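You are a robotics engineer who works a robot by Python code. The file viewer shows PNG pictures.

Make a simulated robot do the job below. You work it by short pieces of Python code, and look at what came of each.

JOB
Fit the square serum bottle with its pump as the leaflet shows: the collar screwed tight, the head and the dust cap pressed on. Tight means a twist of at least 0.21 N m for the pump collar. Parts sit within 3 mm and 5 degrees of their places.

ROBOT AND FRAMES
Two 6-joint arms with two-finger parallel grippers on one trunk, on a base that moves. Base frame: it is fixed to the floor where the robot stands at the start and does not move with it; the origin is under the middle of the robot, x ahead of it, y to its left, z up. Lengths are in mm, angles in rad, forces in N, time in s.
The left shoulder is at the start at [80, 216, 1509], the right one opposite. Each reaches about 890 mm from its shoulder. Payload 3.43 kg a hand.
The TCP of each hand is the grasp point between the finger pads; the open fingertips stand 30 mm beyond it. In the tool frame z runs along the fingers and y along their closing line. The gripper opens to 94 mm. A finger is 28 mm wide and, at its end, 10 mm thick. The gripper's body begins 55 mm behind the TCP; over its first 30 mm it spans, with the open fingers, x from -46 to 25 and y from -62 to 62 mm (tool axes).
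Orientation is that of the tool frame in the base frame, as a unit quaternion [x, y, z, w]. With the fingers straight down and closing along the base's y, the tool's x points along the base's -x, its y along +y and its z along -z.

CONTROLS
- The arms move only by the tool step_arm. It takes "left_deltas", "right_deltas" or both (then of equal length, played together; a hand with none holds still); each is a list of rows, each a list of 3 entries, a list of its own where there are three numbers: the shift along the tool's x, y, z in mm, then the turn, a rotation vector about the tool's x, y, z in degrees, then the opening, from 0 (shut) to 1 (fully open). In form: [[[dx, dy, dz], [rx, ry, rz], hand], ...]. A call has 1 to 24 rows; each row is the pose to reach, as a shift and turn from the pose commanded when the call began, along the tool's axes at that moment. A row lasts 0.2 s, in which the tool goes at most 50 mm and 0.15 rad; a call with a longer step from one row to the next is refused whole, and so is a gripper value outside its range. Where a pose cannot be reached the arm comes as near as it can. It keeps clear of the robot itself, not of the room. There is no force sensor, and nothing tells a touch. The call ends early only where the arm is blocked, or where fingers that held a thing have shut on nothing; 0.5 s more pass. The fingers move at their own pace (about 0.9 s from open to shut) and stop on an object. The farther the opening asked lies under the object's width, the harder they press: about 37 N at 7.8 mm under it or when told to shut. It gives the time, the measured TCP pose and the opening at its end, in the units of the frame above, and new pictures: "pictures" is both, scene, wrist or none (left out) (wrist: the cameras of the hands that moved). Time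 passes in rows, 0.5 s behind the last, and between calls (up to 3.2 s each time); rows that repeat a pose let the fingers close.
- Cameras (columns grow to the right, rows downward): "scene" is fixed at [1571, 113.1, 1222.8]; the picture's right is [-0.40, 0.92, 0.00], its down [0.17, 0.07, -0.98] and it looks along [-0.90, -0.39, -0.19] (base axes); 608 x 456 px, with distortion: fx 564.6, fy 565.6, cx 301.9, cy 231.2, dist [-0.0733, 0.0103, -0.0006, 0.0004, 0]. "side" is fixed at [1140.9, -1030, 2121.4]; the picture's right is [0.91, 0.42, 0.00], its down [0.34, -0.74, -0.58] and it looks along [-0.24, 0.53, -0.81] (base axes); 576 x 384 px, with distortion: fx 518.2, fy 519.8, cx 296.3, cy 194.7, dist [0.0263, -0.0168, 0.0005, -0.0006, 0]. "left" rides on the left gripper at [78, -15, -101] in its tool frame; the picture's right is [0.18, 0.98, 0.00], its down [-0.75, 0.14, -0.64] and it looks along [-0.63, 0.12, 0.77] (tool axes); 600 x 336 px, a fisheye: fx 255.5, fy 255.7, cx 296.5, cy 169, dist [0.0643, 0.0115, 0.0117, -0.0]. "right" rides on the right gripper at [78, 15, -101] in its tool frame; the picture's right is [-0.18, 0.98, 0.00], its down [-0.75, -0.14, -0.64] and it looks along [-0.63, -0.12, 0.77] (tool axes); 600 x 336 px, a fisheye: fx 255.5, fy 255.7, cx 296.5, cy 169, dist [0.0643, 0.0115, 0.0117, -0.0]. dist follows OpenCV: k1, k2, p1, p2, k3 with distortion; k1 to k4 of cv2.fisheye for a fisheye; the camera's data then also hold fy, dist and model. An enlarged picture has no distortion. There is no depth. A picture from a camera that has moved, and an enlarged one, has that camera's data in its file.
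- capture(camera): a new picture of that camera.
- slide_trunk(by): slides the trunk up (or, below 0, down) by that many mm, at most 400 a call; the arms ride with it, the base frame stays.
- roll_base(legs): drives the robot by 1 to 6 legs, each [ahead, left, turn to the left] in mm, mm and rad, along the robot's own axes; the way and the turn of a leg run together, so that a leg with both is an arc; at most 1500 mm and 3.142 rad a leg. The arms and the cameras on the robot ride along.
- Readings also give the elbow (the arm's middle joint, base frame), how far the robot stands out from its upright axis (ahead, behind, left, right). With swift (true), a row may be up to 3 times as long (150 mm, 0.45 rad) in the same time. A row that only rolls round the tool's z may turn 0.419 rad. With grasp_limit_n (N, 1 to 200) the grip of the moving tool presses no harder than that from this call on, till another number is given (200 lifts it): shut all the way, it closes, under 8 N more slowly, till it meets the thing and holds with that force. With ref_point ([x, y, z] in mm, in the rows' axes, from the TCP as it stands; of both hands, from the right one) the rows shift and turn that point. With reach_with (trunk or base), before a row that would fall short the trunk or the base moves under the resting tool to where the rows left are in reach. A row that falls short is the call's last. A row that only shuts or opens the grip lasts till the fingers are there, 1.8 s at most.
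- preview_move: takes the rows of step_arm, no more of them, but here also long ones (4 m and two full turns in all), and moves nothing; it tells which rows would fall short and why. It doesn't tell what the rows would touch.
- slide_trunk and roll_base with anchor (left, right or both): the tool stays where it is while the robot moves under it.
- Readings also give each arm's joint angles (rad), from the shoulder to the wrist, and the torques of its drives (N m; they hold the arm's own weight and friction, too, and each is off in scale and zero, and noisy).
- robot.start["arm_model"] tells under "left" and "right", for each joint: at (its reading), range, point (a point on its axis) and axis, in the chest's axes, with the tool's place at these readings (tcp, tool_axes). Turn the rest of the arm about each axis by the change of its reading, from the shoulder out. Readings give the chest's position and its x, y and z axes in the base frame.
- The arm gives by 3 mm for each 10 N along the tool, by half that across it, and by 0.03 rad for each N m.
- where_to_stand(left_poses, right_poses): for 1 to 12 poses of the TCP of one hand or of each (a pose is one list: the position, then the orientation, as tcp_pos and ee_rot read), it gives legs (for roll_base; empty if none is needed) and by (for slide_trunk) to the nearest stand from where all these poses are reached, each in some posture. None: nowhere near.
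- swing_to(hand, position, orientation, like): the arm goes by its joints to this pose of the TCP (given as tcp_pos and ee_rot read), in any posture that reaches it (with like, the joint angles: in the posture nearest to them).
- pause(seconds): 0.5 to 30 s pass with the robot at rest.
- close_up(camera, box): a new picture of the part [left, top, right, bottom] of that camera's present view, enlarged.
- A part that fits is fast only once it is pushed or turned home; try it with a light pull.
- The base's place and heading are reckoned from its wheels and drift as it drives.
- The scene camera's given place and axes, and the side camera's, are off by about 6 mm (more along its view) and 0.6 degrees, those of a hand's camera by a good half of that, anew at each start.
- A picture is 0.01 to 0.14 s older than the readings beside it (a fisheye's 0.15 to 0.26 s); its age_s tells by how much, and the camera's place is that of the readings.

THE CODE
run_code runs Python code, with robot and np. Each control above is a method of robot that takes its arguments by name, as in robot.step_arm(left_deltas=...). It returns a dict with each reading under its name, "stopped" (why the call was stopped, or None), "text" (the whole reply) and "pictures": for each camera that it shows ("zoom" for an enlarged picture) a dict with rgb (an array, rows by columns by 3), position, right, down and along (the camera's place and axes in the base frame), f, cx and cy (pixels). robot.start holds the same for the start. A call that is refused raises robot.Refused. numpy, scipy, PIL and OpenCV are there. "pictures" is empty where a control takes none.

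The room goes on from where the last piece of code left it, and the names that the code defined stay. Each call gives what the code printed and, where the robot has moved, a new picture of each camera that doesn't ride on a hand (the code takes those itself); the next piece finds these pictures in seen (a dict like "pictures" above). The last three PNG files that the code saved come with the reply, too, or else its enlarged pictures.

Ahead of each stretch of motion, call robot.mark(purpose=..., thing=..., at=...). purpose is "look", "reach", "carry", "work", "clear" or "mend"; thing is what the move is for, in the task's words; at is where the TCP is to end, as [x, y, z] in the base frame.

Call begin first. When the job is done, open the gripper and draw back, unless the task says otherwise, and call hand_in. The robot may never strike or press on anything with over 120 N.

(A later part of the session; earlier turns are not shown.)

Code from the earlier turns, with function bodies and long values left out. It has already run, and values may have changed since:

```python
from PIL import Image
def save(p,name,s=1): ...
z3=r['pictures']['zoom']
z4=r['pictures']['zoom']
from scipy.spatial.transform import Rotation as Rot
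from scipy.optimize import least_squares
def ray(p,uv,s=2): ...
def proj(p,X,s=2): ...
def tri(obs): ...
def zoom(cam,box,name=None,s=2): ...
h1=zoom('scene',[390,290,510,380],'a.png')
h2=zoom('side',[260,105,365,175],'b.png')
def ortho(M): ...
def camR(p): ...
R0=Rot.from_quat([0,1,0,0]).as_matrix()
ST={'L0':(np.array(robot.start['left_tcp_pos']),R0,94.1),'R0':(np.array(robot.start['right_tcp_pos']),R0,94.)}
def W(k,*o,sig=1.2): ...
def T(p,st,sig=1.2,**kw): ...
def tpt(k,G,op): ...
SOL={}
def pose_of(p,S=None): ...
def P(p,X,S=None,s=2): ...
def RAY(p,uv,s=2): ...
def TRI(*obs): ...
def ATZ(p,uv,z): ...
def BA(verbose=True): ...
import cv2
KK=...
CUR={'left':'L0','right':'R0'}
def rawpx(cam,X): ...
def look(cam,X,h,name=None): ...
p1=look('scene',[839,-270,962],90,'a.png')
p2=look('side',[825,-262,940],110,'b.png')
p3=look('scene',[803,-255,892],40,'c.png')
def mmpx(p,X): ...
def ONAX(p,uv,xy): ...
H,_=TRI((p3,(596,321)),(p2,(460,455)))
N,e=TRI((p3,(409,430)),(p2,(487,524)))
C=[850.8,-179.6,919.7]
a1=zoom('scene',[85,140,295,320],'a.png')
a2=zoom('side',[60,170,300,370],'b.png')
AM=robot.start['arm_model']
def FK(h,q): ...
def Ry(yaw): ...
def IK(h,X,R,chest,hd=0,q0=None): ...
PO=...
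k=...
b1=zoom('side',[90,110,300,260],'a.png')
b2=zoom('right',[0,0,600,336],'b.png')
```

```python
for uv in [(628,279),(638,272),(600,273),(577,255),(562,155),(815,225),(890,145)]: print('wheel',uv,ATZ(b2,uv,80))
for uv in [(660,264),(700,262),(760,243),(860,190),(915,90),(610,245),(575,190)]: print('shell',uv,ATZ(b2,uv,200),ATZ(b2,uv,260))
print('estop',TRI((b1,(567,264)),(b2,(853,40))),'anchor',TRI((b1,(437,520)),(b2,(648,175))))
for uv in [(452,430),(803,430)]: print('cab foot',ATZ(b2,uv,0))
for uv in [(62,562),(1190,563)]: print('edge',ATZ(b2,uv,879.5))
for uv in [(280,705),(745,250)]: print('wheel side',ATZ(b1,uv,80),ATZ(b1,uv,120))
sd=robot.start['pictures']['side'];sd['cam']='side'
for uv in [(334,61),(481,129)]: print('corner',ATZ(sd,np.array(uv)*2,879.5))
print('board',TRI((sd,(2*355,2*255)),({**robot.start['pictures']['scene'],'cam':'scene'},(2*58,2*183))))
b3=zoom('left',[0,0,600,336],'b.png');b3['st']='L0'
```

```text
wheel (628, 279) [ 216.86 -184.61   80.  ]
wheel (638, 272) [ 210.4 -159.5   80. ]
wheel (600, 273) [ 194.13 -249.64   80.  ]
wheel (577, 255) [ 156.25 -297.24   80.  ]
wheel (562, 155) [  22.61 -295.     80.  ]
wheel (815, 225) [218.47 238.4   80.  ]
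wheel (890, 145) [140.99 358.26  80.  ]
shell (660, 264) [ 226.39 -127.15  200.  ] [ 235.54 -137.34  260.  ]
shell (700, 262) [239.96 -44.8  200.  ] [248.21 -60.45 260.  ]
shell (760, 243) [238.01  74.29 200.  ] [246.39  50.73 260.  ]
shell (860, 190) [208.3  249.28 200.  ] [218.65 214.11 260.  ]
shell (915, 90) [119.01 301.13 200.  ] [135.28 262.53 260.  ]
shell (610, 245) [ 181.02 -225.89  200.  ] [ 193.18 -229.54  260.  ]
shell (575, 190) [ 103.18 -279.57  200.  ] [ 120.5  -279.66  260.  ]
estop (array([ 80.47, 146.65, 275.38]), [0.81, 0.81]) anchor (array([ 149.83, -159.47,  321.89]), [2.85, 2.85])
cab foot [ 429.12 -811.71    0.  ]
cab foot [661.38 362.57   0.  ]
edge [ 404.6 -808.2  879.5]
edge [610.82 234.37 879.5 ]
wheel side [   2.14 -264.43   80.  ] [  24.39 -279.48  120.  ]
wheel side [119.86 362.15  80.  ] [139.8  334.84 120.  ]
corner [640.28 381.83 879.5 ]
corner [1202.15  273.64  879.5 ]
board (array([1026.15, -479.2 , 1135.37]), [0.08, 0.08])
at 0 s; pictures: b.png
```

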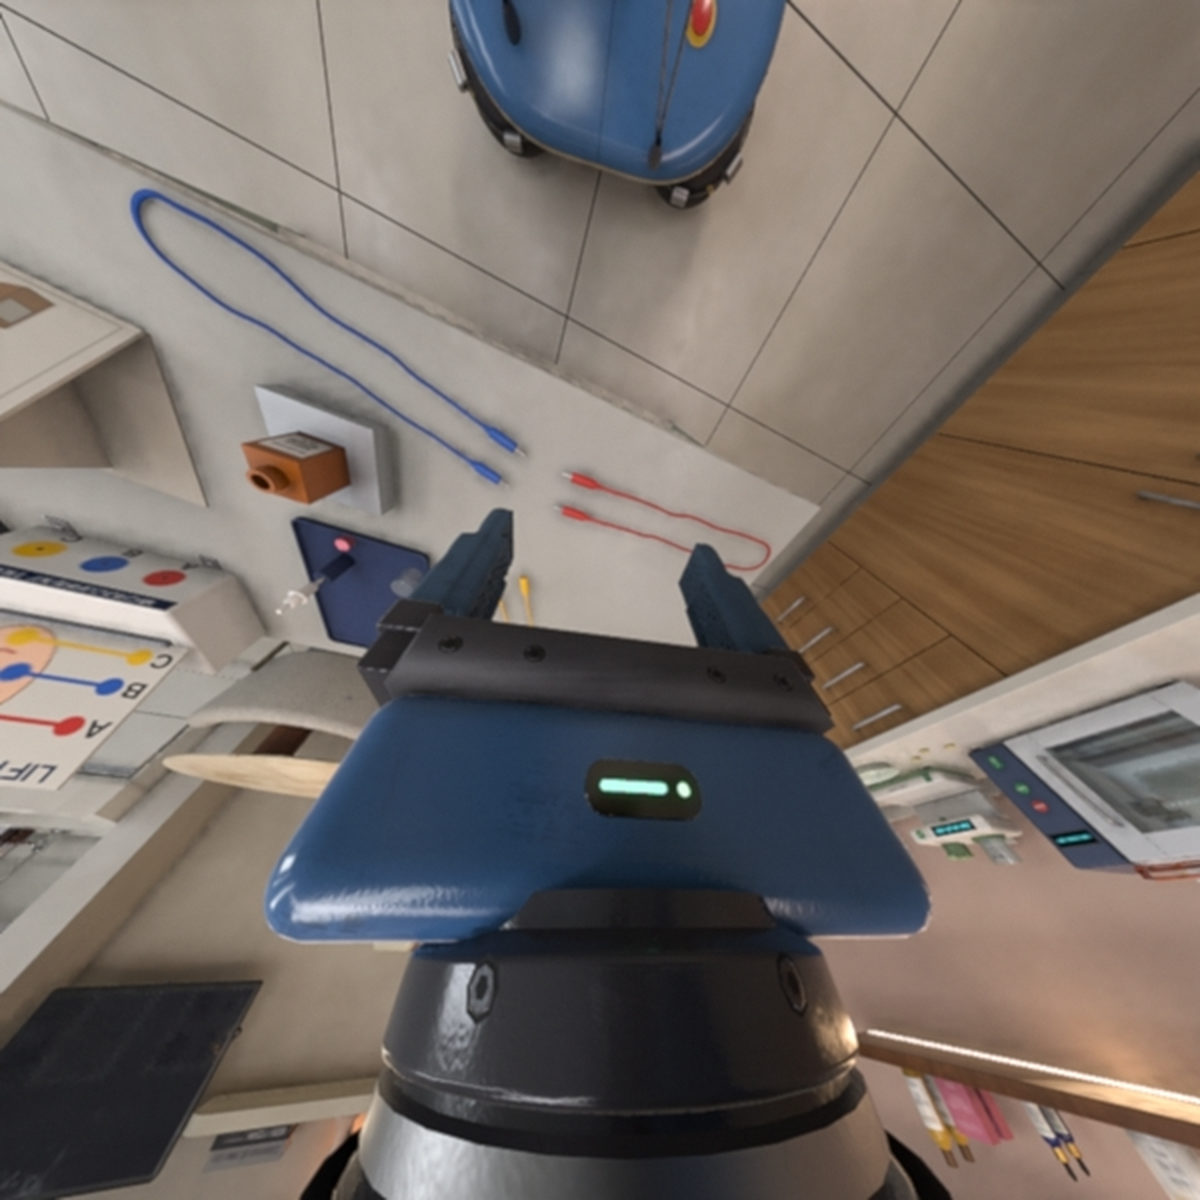

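```python
l1=zoom('left',[0,0,40,200],None);l1['st']='L0';print({k:v for k,v in l1.items() if k!='rgb'})
def leaf(p,name):
    A=np.array([747.4,-410.8,1143]);B=np.array([615.4,-807.2,1143.7]);Cc=np.array([601.5,-365.1,884])
    src=P(p,np.array([A,B,B+Cc-A,Cc]),s=1).astype(np.float32)
    M=cv2.getPerspectiveTransform(src,np.float32([[30,30],[1130,30],[1130,820],[30,820]]))
    Image.fromarray(cv2.warpPerspective(p['rgb'],M,(1160,850),flags=cv2.INTER_CUBIC)).save(name)
save(l1,'a.png',2);leaf(l1,'b.png')
print('wood',ATZ(b3,(1060,290),0),ATZ(b3,(860,470),0))
PO={'pump':[839,-270,1005],'pumpup':[839,-270,1065],'pumpover':[684,-220,1116],'pumpin':[684,-220,1022],'collar':[933,-215,917],'collarover':[684,-220,1058],'collaron':[684,-220,1006],'head':[804,-255,916],'cap':[851,-180,930],'capover':[684,-220,1080]}
for h,(bx,by,hd) in (('right',(320,370,0)),('right',(320,400,0)),('right',(310,340,0)),('left',(260,-60,-.19))):
    print(h,bx,by,hd)
    sh=np.array([bx,by])+Rot.from_euler('z',hd).as_matrix()[:2,:2]@[79.6,215.6*(1 if h=='left' else -1)]
    for k,v in PO.items():
        d=np.linalg.norm(v[:2]-sh);zw=v[2]+205
        hi=zw+np.sqrt(max(0,680**2-d*d));lo=zw-101+np.sqrt(max(0,364.3**2-(d-303.5)**2))
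        print('  ',k,round(d),'chest from',round(lo),'to',round(hi))
```

```text
{'position': array([ 550.2,   61.1, 1241.7]), 'right': array([-0.184,  0.983,  0.001]), 'down': array([0.754, 0.141, 0.641]), 'along': array([ 0.63 ,  0.119, -0.767]), 'f': 257.7, 'cx': 552.3, 'cy': 552.3, 'age_s': 0.215, 'cam': 'left', 'st': 'L0'}
wood [ 116.37 1395.59    0.  ] [ 674.25 1193.64    0.  ]
right 320 370 0
   pump 611 chest from 1305 to 1509
   pumpup 611 chest from 1365 to 1569
   pumpover 470 chest from 1544 to 1812
   pumpin 470 chest from 1450 to 1718
   collar 649 chest from 1137 to 1326
   collarover 470 chest from 1486 to 1754
   collaron 470 chest from 1434 to 1702
   head 575 chest from 1262 to 1483
   cap 562 chest from 1291 to 1518
   capover 470 chest from 1508 to 1776
right 320 400 0
   pump 632 chest from 1266 to 1461
   pumpup 632 chest from 1326 to 1521
   pumpover 494 chest from 1530 to 1788
   pumpin 494 chest from 1436 to 1694
   collar 666 chest from 1053 to 1258
   collarover 494 chest from 1472 to 1730
   collaron 494 chest from 1420 to 1678
   head 597 chest from 1236 to 1446
   cap 580 chest from 1271 to 1490
   capover 494 chest from 1494 to 1752
right 310 340 0
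   pump 598 chest from 1324 to 1534
   pumpup 598 chest from 1384 to 1594
   pumpover 453 chest from 1552 to 1828
   pumpin 453 chest from 1458 to 1734
   collar 641 chest from 1159 to 1350
   collarover 453 chest from 1494 to 1770
   collaron 453 chest from 1442 to 1718
   head 562 chest from 1277 to 1504
   cap 553 chest from 1300 to 1531
   capover 453 chest from 1516 to 1792
left 260 -60 -0.19
   pump 614 chest from 1299 to 1502
   pumpup 614 chest from 1359 to 1562
   pumpover 469 chest from 1544 to 1813
   pumpin 469 chest from 1450 to 1719
   collar 656 chest from 1112 to 1300
   collarover 469 chest from 1486 to 1755
   collaron 469 chest from 1434 to 1703
   head 578 chest from 1259 to 1479
   cap 568 chest from 1284 to 1508
   capover 469 chest from 1508 to 1777
at 0 s; pictures: a.png, b.png
```

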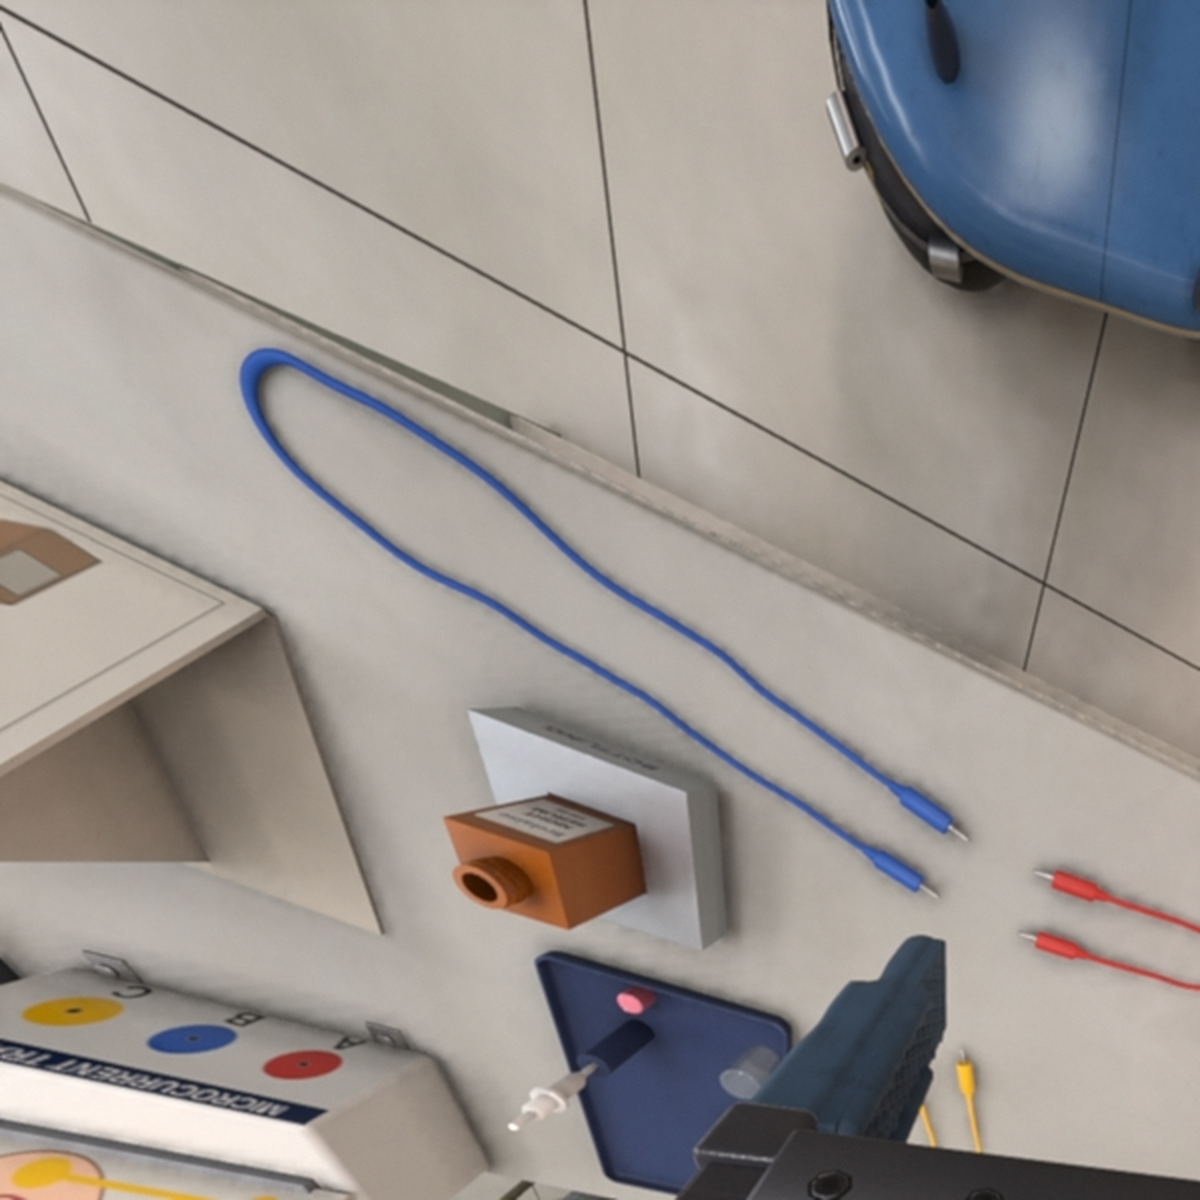

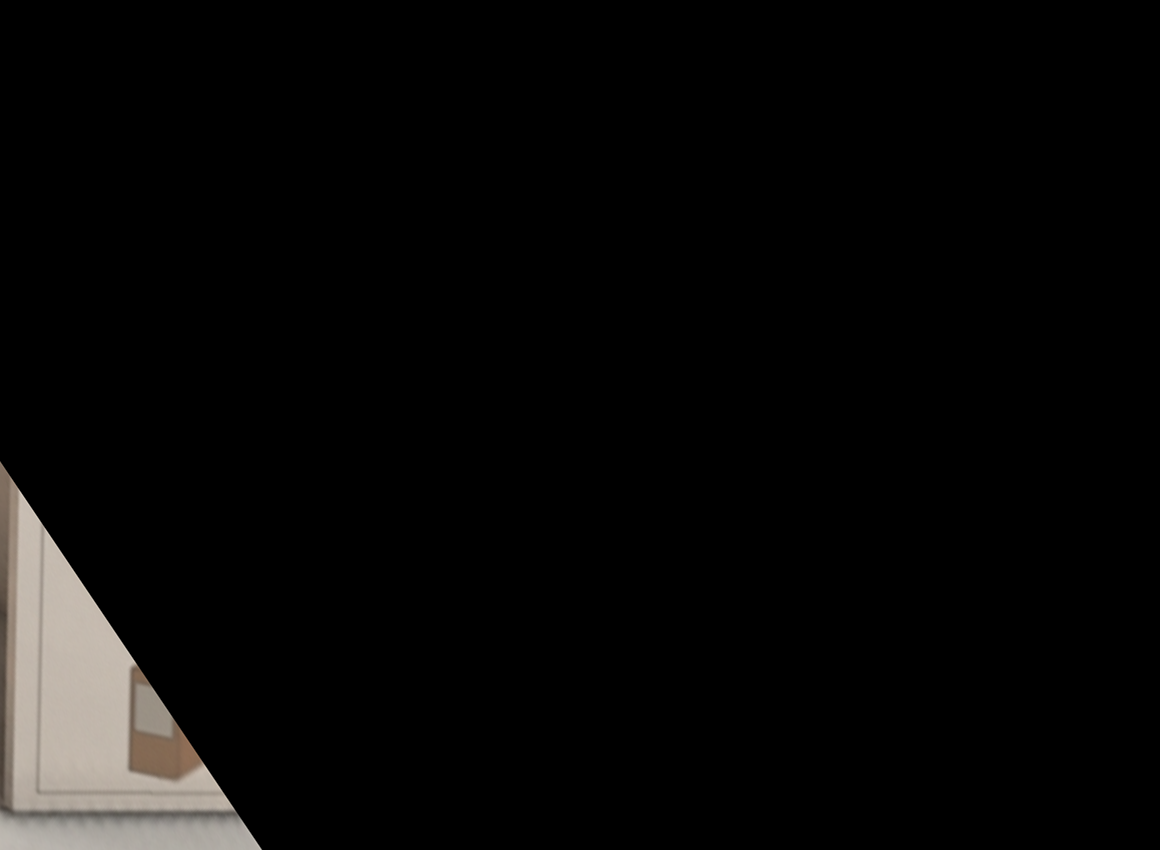

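```python
NS=[0]
def note(r,show=True):
    global LAST
    LAST=r;NS[0]+=1
    for h,c in(('left','L'),('right','R')):
        k=c+str(NS[0]);ST[k]=(np.array(r[h+'_tcp_pos']),Rot.from_quat(r[h+'_ee_rot']).as_matrix(),r[h+'_opening']);CUR[h]=k
    if show: print(NS[0],'t',r['t'],'stopped',r['stopped'],'tcp',r['right_tcp_pos'],'ypr',Rot.from_matrix(ST[CUR['right']][1]@R0.T).as_euler('ZYX',degrees=True).round(2),'op',r['right_opening'],'\n  q',r['right_joint angles'],'tau',r['right_joint torques'],'chest',r['chest position'])
    return r
robot.mark(purpose='reach',thing='pump',at=[839,-270,1006])
r=note(robot.roll_base(legs=[[146,171,0]]));print(r['text'])
l2=zoom('right',[0,170,170,336],'a.png');l2['st']=CUR['right'];leaf(l2,'b.png')
```

```text
1 t 2.6 stopped None tcp [597.6, -129.1, 999.4] ypr [ 0.11  0.11 -0.11] op 94.0 
  q [0.213, 0.073, 0.0, 1.787, 0.0, -1.861, -0.213] tau [0.97, 9.56, 0.8, 5.64, -0.31, -0.02, -0.08] chest [148.7, 165.5, 1508.3]
t: 2.6
left_tcp_pos: [775.1, 243.5, 1141.2]
left_ee_rot: [-0.001, 1.0, 0.0, -0.001]
left_opening: 94.1
left_joint angles: [-0.251, 0.693, 0.0, 1.29, 0.0, -1.983, 0.251]
left_joint torques: [-0.14, 25.34, -0.35, 3.65, 0.18, -0.06, 0.08]
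left_elbow: [475.4, 316.5, 1254.5]
right_tcp_pos: [597.6, -129.1, 999.4]
right_ee_rot: [-0.001, 1.0, -0.001, -0.001]
right_opening: 94.0
right_joint angles: [0.213, 0.073, 0.0, 1.787, 0.0, -1.861, -0.213]
right_joint torques: [0.97, 9.56, 0.8, 5.64, -0.31, -0.02, -0.08]
right_elbow: [289.3, -63.5, 1149.2]
trunk travel left (down, up): [-840.0, 0.0]
robot x, y, heading: [144.8, 162.3, 0.004]
stands out: [677.0, 407.0, 366.0, 366.0]
chest position: [148.7, 165.5, 1508.3]
chest axes: [[1.0, 0.002, -0.0012], [-0.002, 1.0, -0.001], [0.0012, 0.001, 1.0]]
at 3 s; pictures: scene, side, a.png, b.png
```

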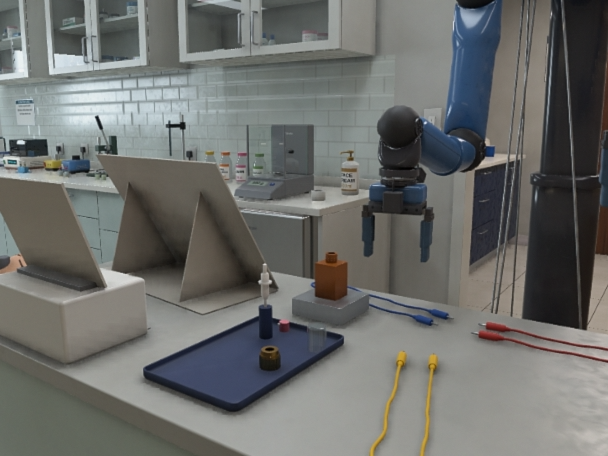

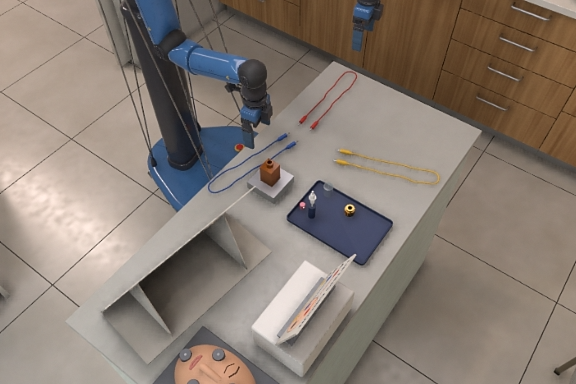

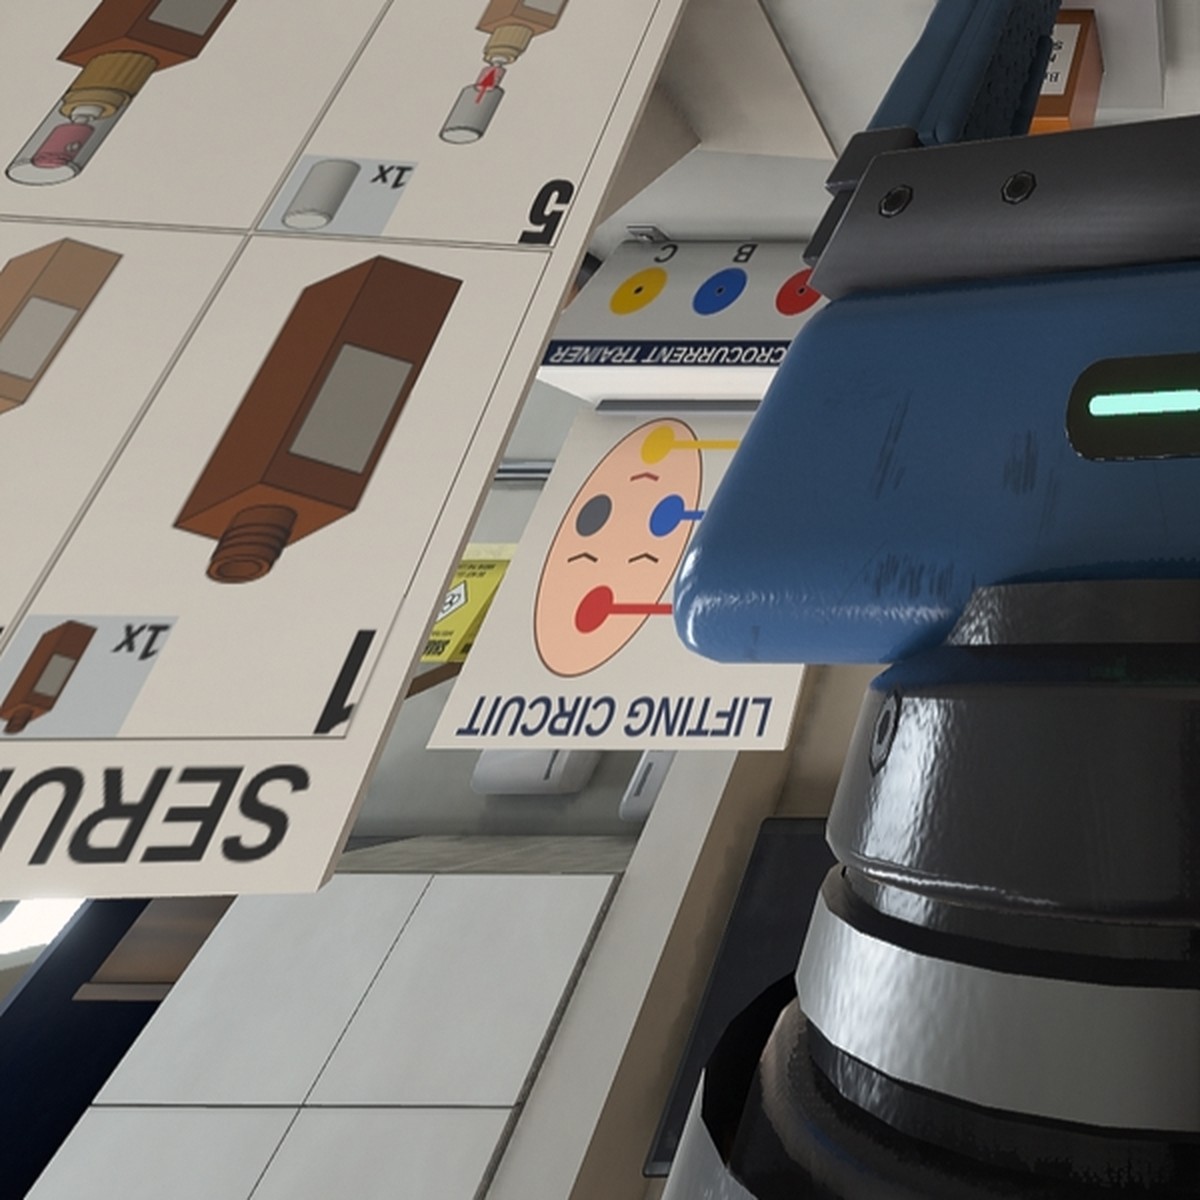

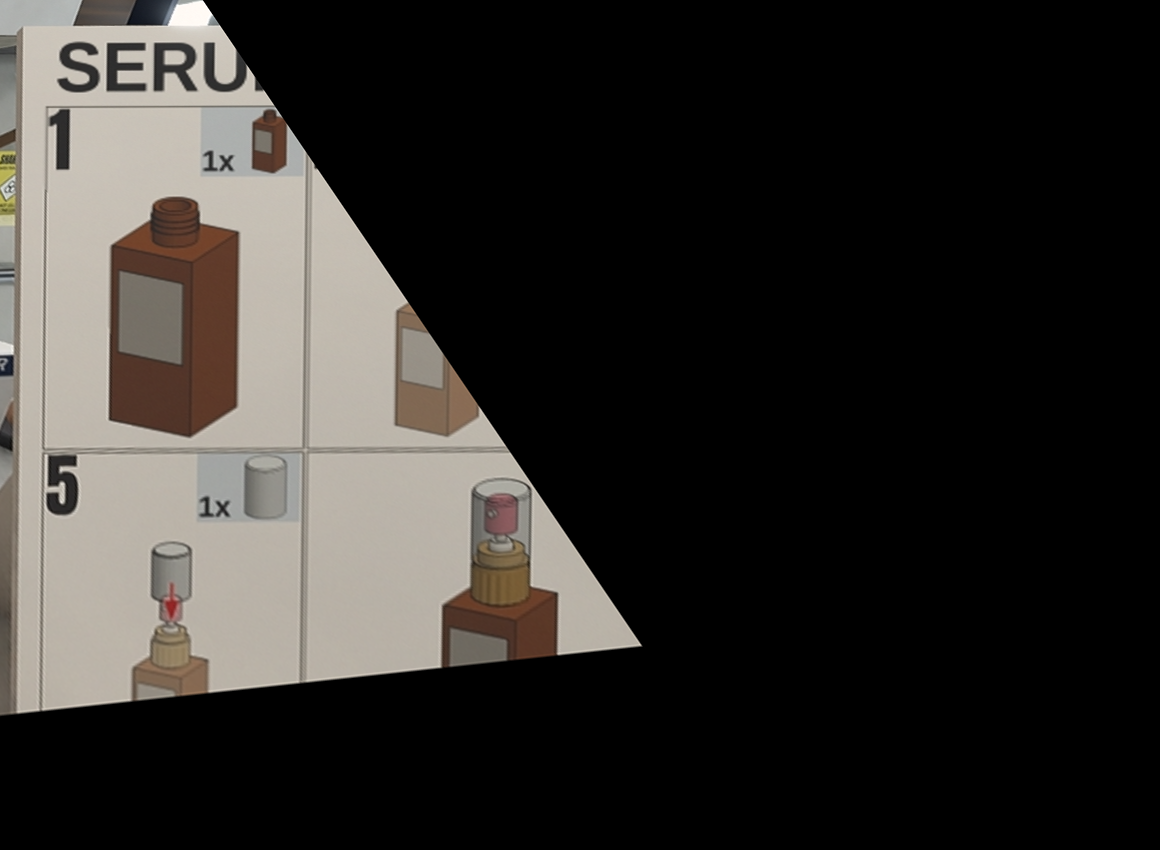

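```python
r=note(robot.roll_base(legs=[[179,213,0]]));print(r['robot x, y, heading'],r['chest axes'])
X=np.array(r['right_tcp_pos'])
k1=look('scene',X+[0,0,30],150,'a.png');k2=look('side',X+[0,0,30],170,'b.png')
leaf(b2,'c.png')
```

```text
2 t 4.8 stopped None tcp [777.0, 92.0, 999.0] ypr [ 0.11  0.23 -0.23] op 94.0 
  q [0.213, 0.073, 0.0, 1.787, 0.0, -1.861, -0.213] tau [0.87, 9.03, 0.64, 5.85, -0.15, -0.05, -0.09] chest [326.3, 387.4, 1508.0]
[324.5, 384.3, 0.004] [[1.0, 0.0029, -0.0021], [-0.0029, 1.0, -0.0021], [0.0021, 0.0021, 1.0]]
at 5 s; pictures: scene, side, a.png, b.png, c.png
```

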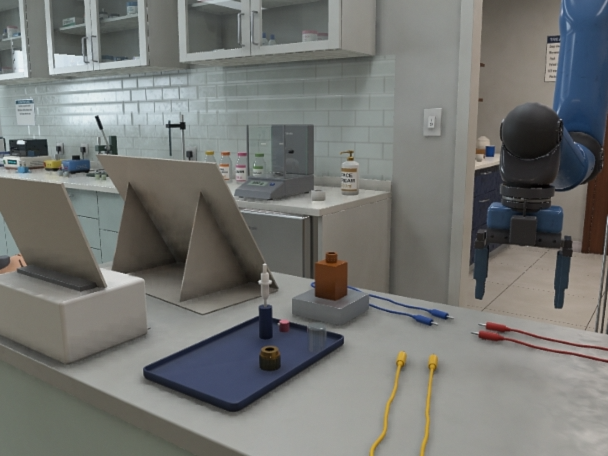

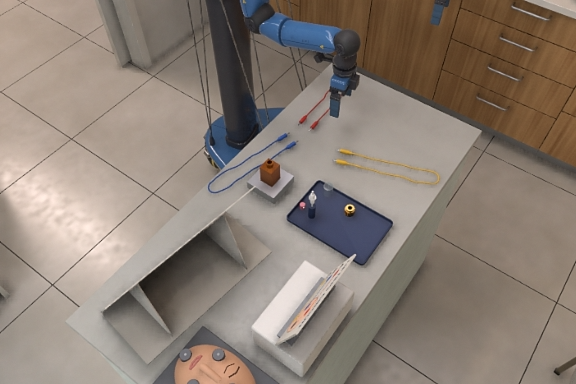

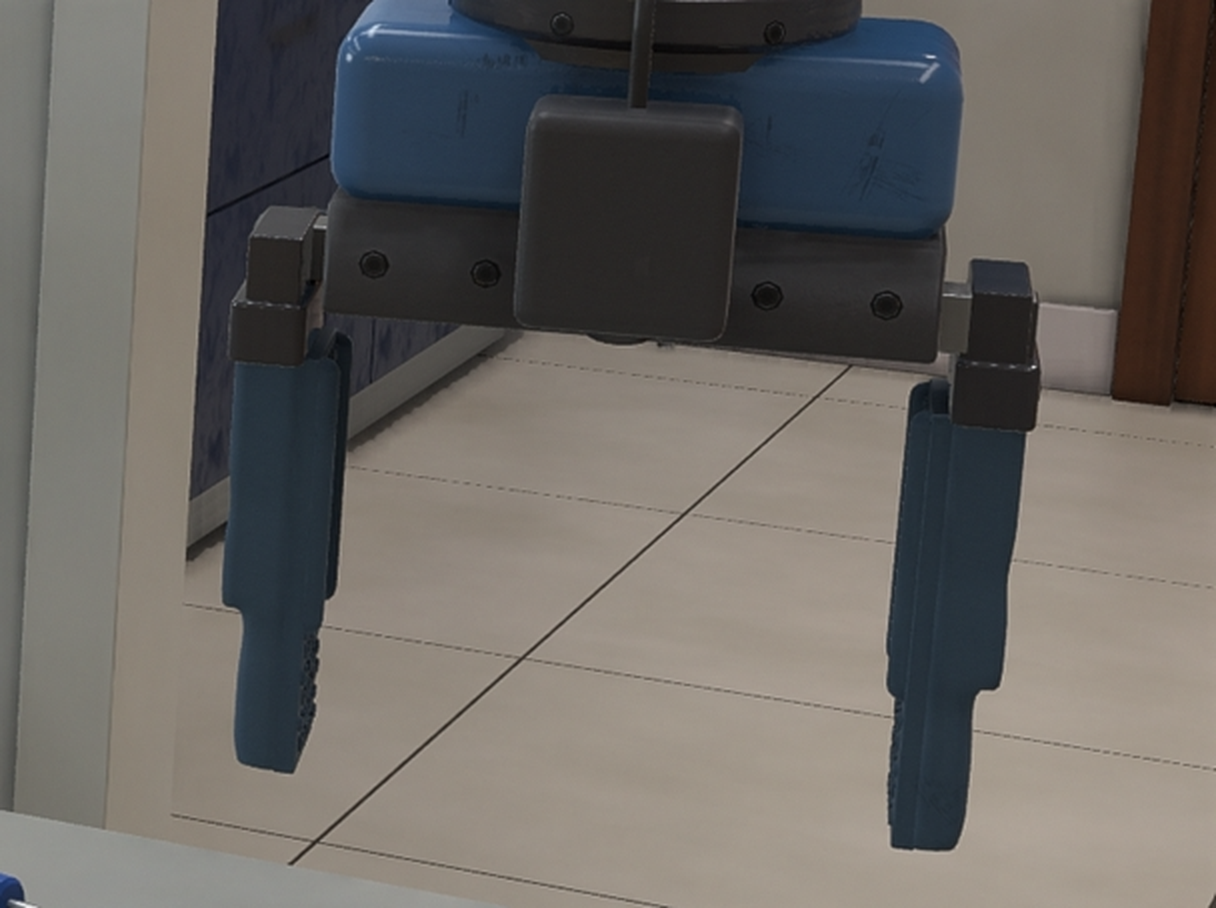

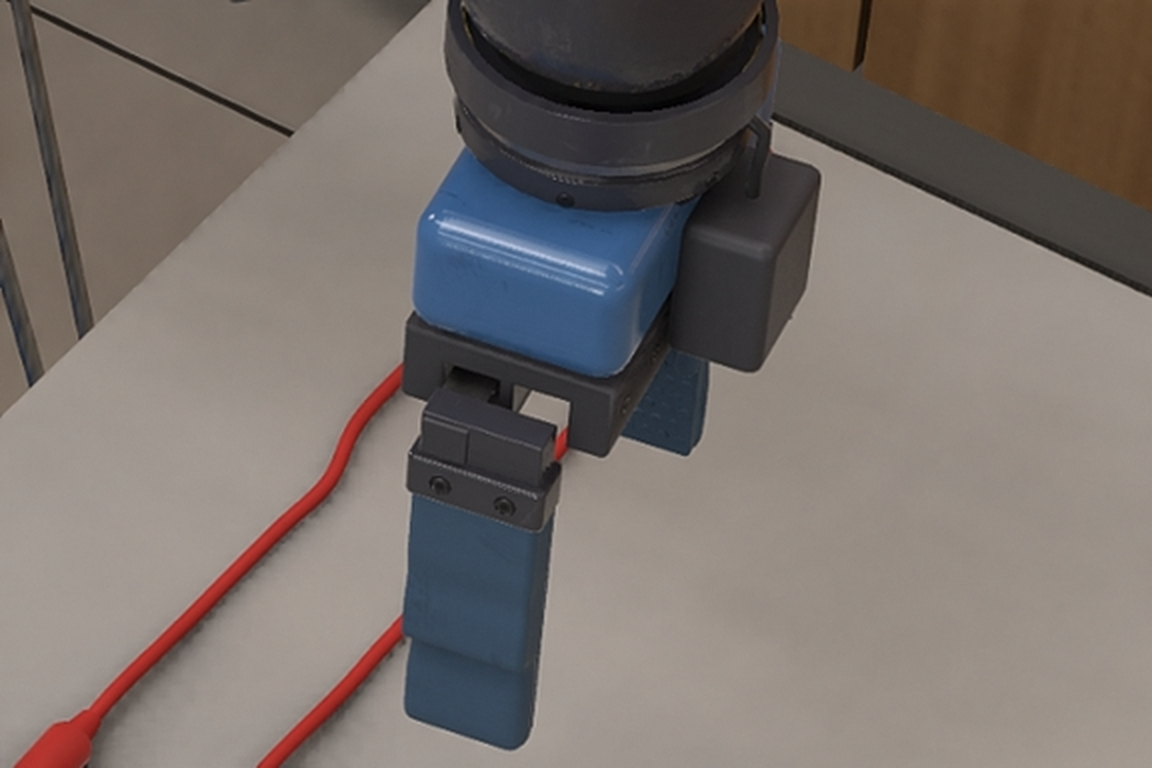

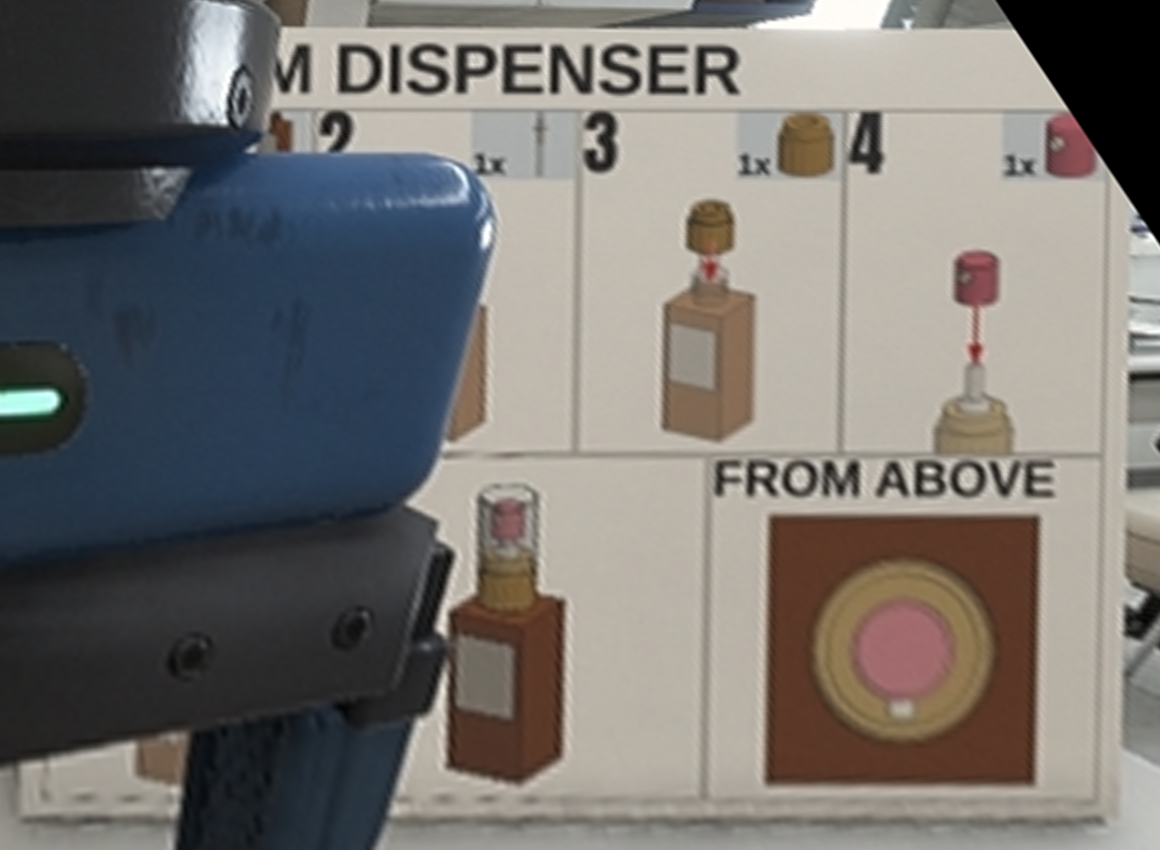

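```python
def fit_tool(st,tobs=(),wobs=(),sp=8,sr=5):
    t0,Rr,op=ST[st]
    def un(x): return t0+x[:3],Rot.from_rotvec(x[3:]/1000).as_matrix()@Rr
    def f(x):
        t,R=un(x);SOL['st'][st]=(t,R);r=[]
        for p,kw in tobs:
            for k,uv in kw.items(): r+=list((P(p,t+R@tpt(k,SOL['G'],op))-uv)/(4 if k[0]=='f' else 1.5))
        for p,X,uv in wobs: r+=list((P(p,X)-uv)/2)
        return np.r_[r,x[:3]/sp,x[3:]/sr]
    s=least_squares(f,np.zeros(6));r=f(s.x)
    t,R=un(s.x);print('true',t.round(2),'ypr',Rot.from_matrix(R@R0.T).as_euler('ZYX',degrees=True).round(2),'off',s.x.round(2),'res',r[:-6].round(1))
    return t,R
TO2=[(k1,dict(bmm=(374,264),amm=(485,273),amp=(767,296),bmp=(886,305),rmm=(325,312),rmp=(935,363),fmm=(294,773),fmp=(892,847))),(k2,dict(bmm=(625,407),rmm=(606,457),tpm=(406,321),fmp=(688,456)))]
t,R=fit_tool('R2',TO2)
```

```text
true [774.95  94.01 999.36] ypr [-0.21  0.37 -0.23] off [-2.05  2.01  0.36  0.01  2.52 -5.61] res [ 0.4 -0.3  1.  -0.2  0.4 -0.4  0.8  0.  -1.  -0.6 -0.2  0.1 -0.  -0.2
 -0.3 -0.1 -0.2 -1.  -2.   0.9  2.   2.6 -0.4  0.3]
at 5 s; pictures: none, as the robot has not moved
```

```python
from scipy.spatial.transform import Slerp
from scipy.ndimage import gaussian_filter1d
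def RT(yaw,tilt=0): return Rot.from_euler('ZY',[yaw,-tilt],degrees=True).as_matrix()@R0
CMD={'t':t.copy(),'R':Rot.from_euler('ZYX',[-0.2,0.2,-0.2],degrees=True).as_matrix()@R0,'g':94.}
def mkrows(poses):
    t0,Rc=CMD['t'],CMD['R']
    return [[(Rc.T@(np.array(t)-t0)).round(3).tolist(),np.degrees(Rot.from_matrix(Rc.T@R).as_rotvec()).round(4).tolist(),float(np.clip(g/94,0,1))] for t,R,g in poses]
def plan(wps,v=42,w=0.135,smooth=0.35,ease=True,nmin=1):
    pts=[(CMD['t'],CMD['R'],CMD['g'])]+[(np.array(t,float),R,g) for t,R,g in wps]
    L=[0]
    for a,b in zip(pts,pts[1:]): L.append(L[-1]+max(np.linalg.norm(b[0]-a[0])/v,Rot.from_matrix(a[1].T@b[1]).magnitude()/w,1e-3))
    L=np.array(L);s=np.linspace(0,L[-1],400)
    X=np.stack([np.interp(s,L,[p[0][i] for p in pts]) for i in range(3)],1)
    if len(pts)>2 and smooth:
        Xp=np.r_[2*X[0]-X[:0:-1],X,2*X[-1]-X[-2::-1]];X=gaussian_filter1d(Xp,smooth/L[-1]*400,axis=0)[399:799]
    sl=Slerp(L,Rot.from_matrix([p[1] for p in pts]));n=nmin
    while True:
        wt=np.ones(n)
        if ease and n>=3: wt[0]=.55;wt[-1]=.4
        if ease and n>=6: wt[-2]=.75
        if wt.sum()>=L[-1]: break
        n+=1
    u=np.minimum(np.cumsum(wt)/wt.sum(),1)*L[-1]
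    return [(np.array([np.interp(a,s,X[:,i]) for i in range(3)]),sl(a).as_matrix(),np.interp(a,L,[p[2] for p in pts])) for a in u]
def run(poses,show=True,**kw):
    r=robot.step_arm(right_deltas=mkrows(poses),**kw)
    CMD.update(t=np.array(poses[-1][0],float),R=poses[-1][1],g=poses[-1][2]);note(r,show)
    if show: print('  cmd',CMD['t'].round(2),'read-cmd',(np.array(r['right_tcp_pos'])-CMD['t']).round(2))
    if r['stopped'] or 'short' in r['text']: print(r['text'])
    return r
def prev(poses): print(len(poses),robot.preview_move(right_deltas=mkrows(poses))['text'])
CH=np.array([325.5,389.5,1508.5])
Rp=RT(-52,12)
for k,tip in dict(pump=[839.3,-270.1,976.5],up=[839.3,-270.1,1040],over=[684,-220,1090],inn=[684,-220,994]).items():
    print(k,*IK('right',np.array(tip)-30*Rp[:,2],Rp,CH))
def tipto(tip,R): return np.array(tip,float)-30*R[:,2]
ps=plan([(tipto([826,-215,1022],Rp),RT(-46,11),36),(tipto([839.3,-270.1,1012],Rp),Rp,32)],smooth=.6)
prev(ps)
```

```text
pump [ 0.79  0.68  0.    0.88 -0.03 -1.34  0.12] 0.0 [ 586.   -7. 1249.]
up [ 0.79  0.67  0.    1.09 -0.03 -1.55  0.12] 0.0 [ 584.   -6. 1247.]
over [ 0.96  0.32  0.    1.84  0.01 -1.94 -0.05] 0.0 [ 490.   52. 1176.]
inn [ 0.96  0.23  0.    1.64  0.01 -1.66 -0.05] 0.0 [ 474.   76. 1165.]
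11 every row is in reach
at 5 s; pictures: scene, side
```

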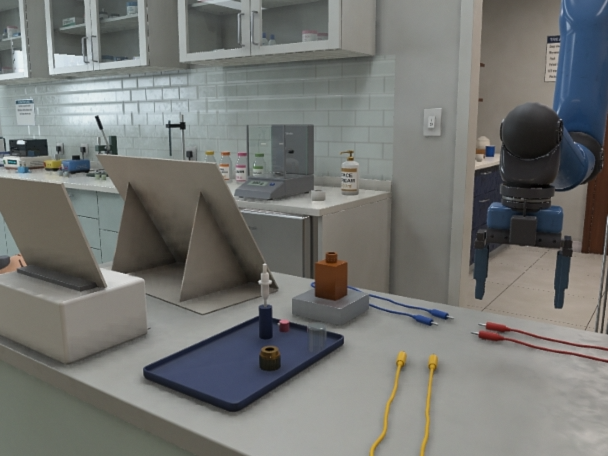

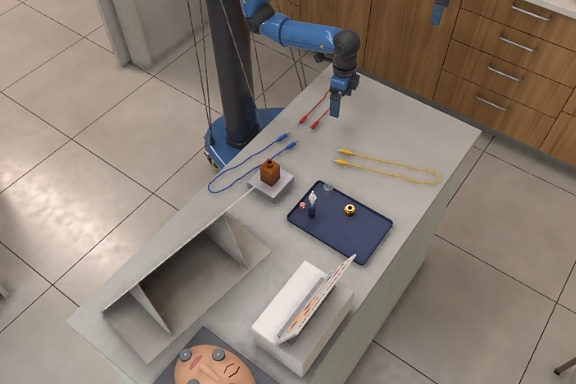

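```python
robot.mark(purpose='reach',thing='pump',at=tipto([839.3,-270.1,976.5],Rp).round(1).tolist())
ps=plan([(tipto([822,-222,1015],Rp),RT(-47,11),36),(tipto([839.3,-270.1,1002],Rp),Rp,32)],smooth=.6)
r=run(ps)
X=CMD['t']
k3=look('scene',X+[0,0,15],150,'a.png');k4=look('side',X+[0,0,10],130,'b.png');k5=look('right',[839.3,-270.1,980],100,'c.png')
```

```text
3 t 7.9 stopped None tcp [836.2, -268.9, 1027.9] ypr [-51.5  -11.66   0.14] op 31.7 
  q [0.785, 0.67, 0.0, 0.958, -0.023, -1.426, 0.115] tau [0.8, 18.77, 0.79, 6.49, -0.29, 0.34, -0.06] chest [322.5, 383.7, 1508.6]
  cmd [ 835.46 -265.18 1031.34] read-cmd [ 0.74 -3.72 -3.44]
at 8 s; pictures: scene, side, a.png, b.png, c.png
```

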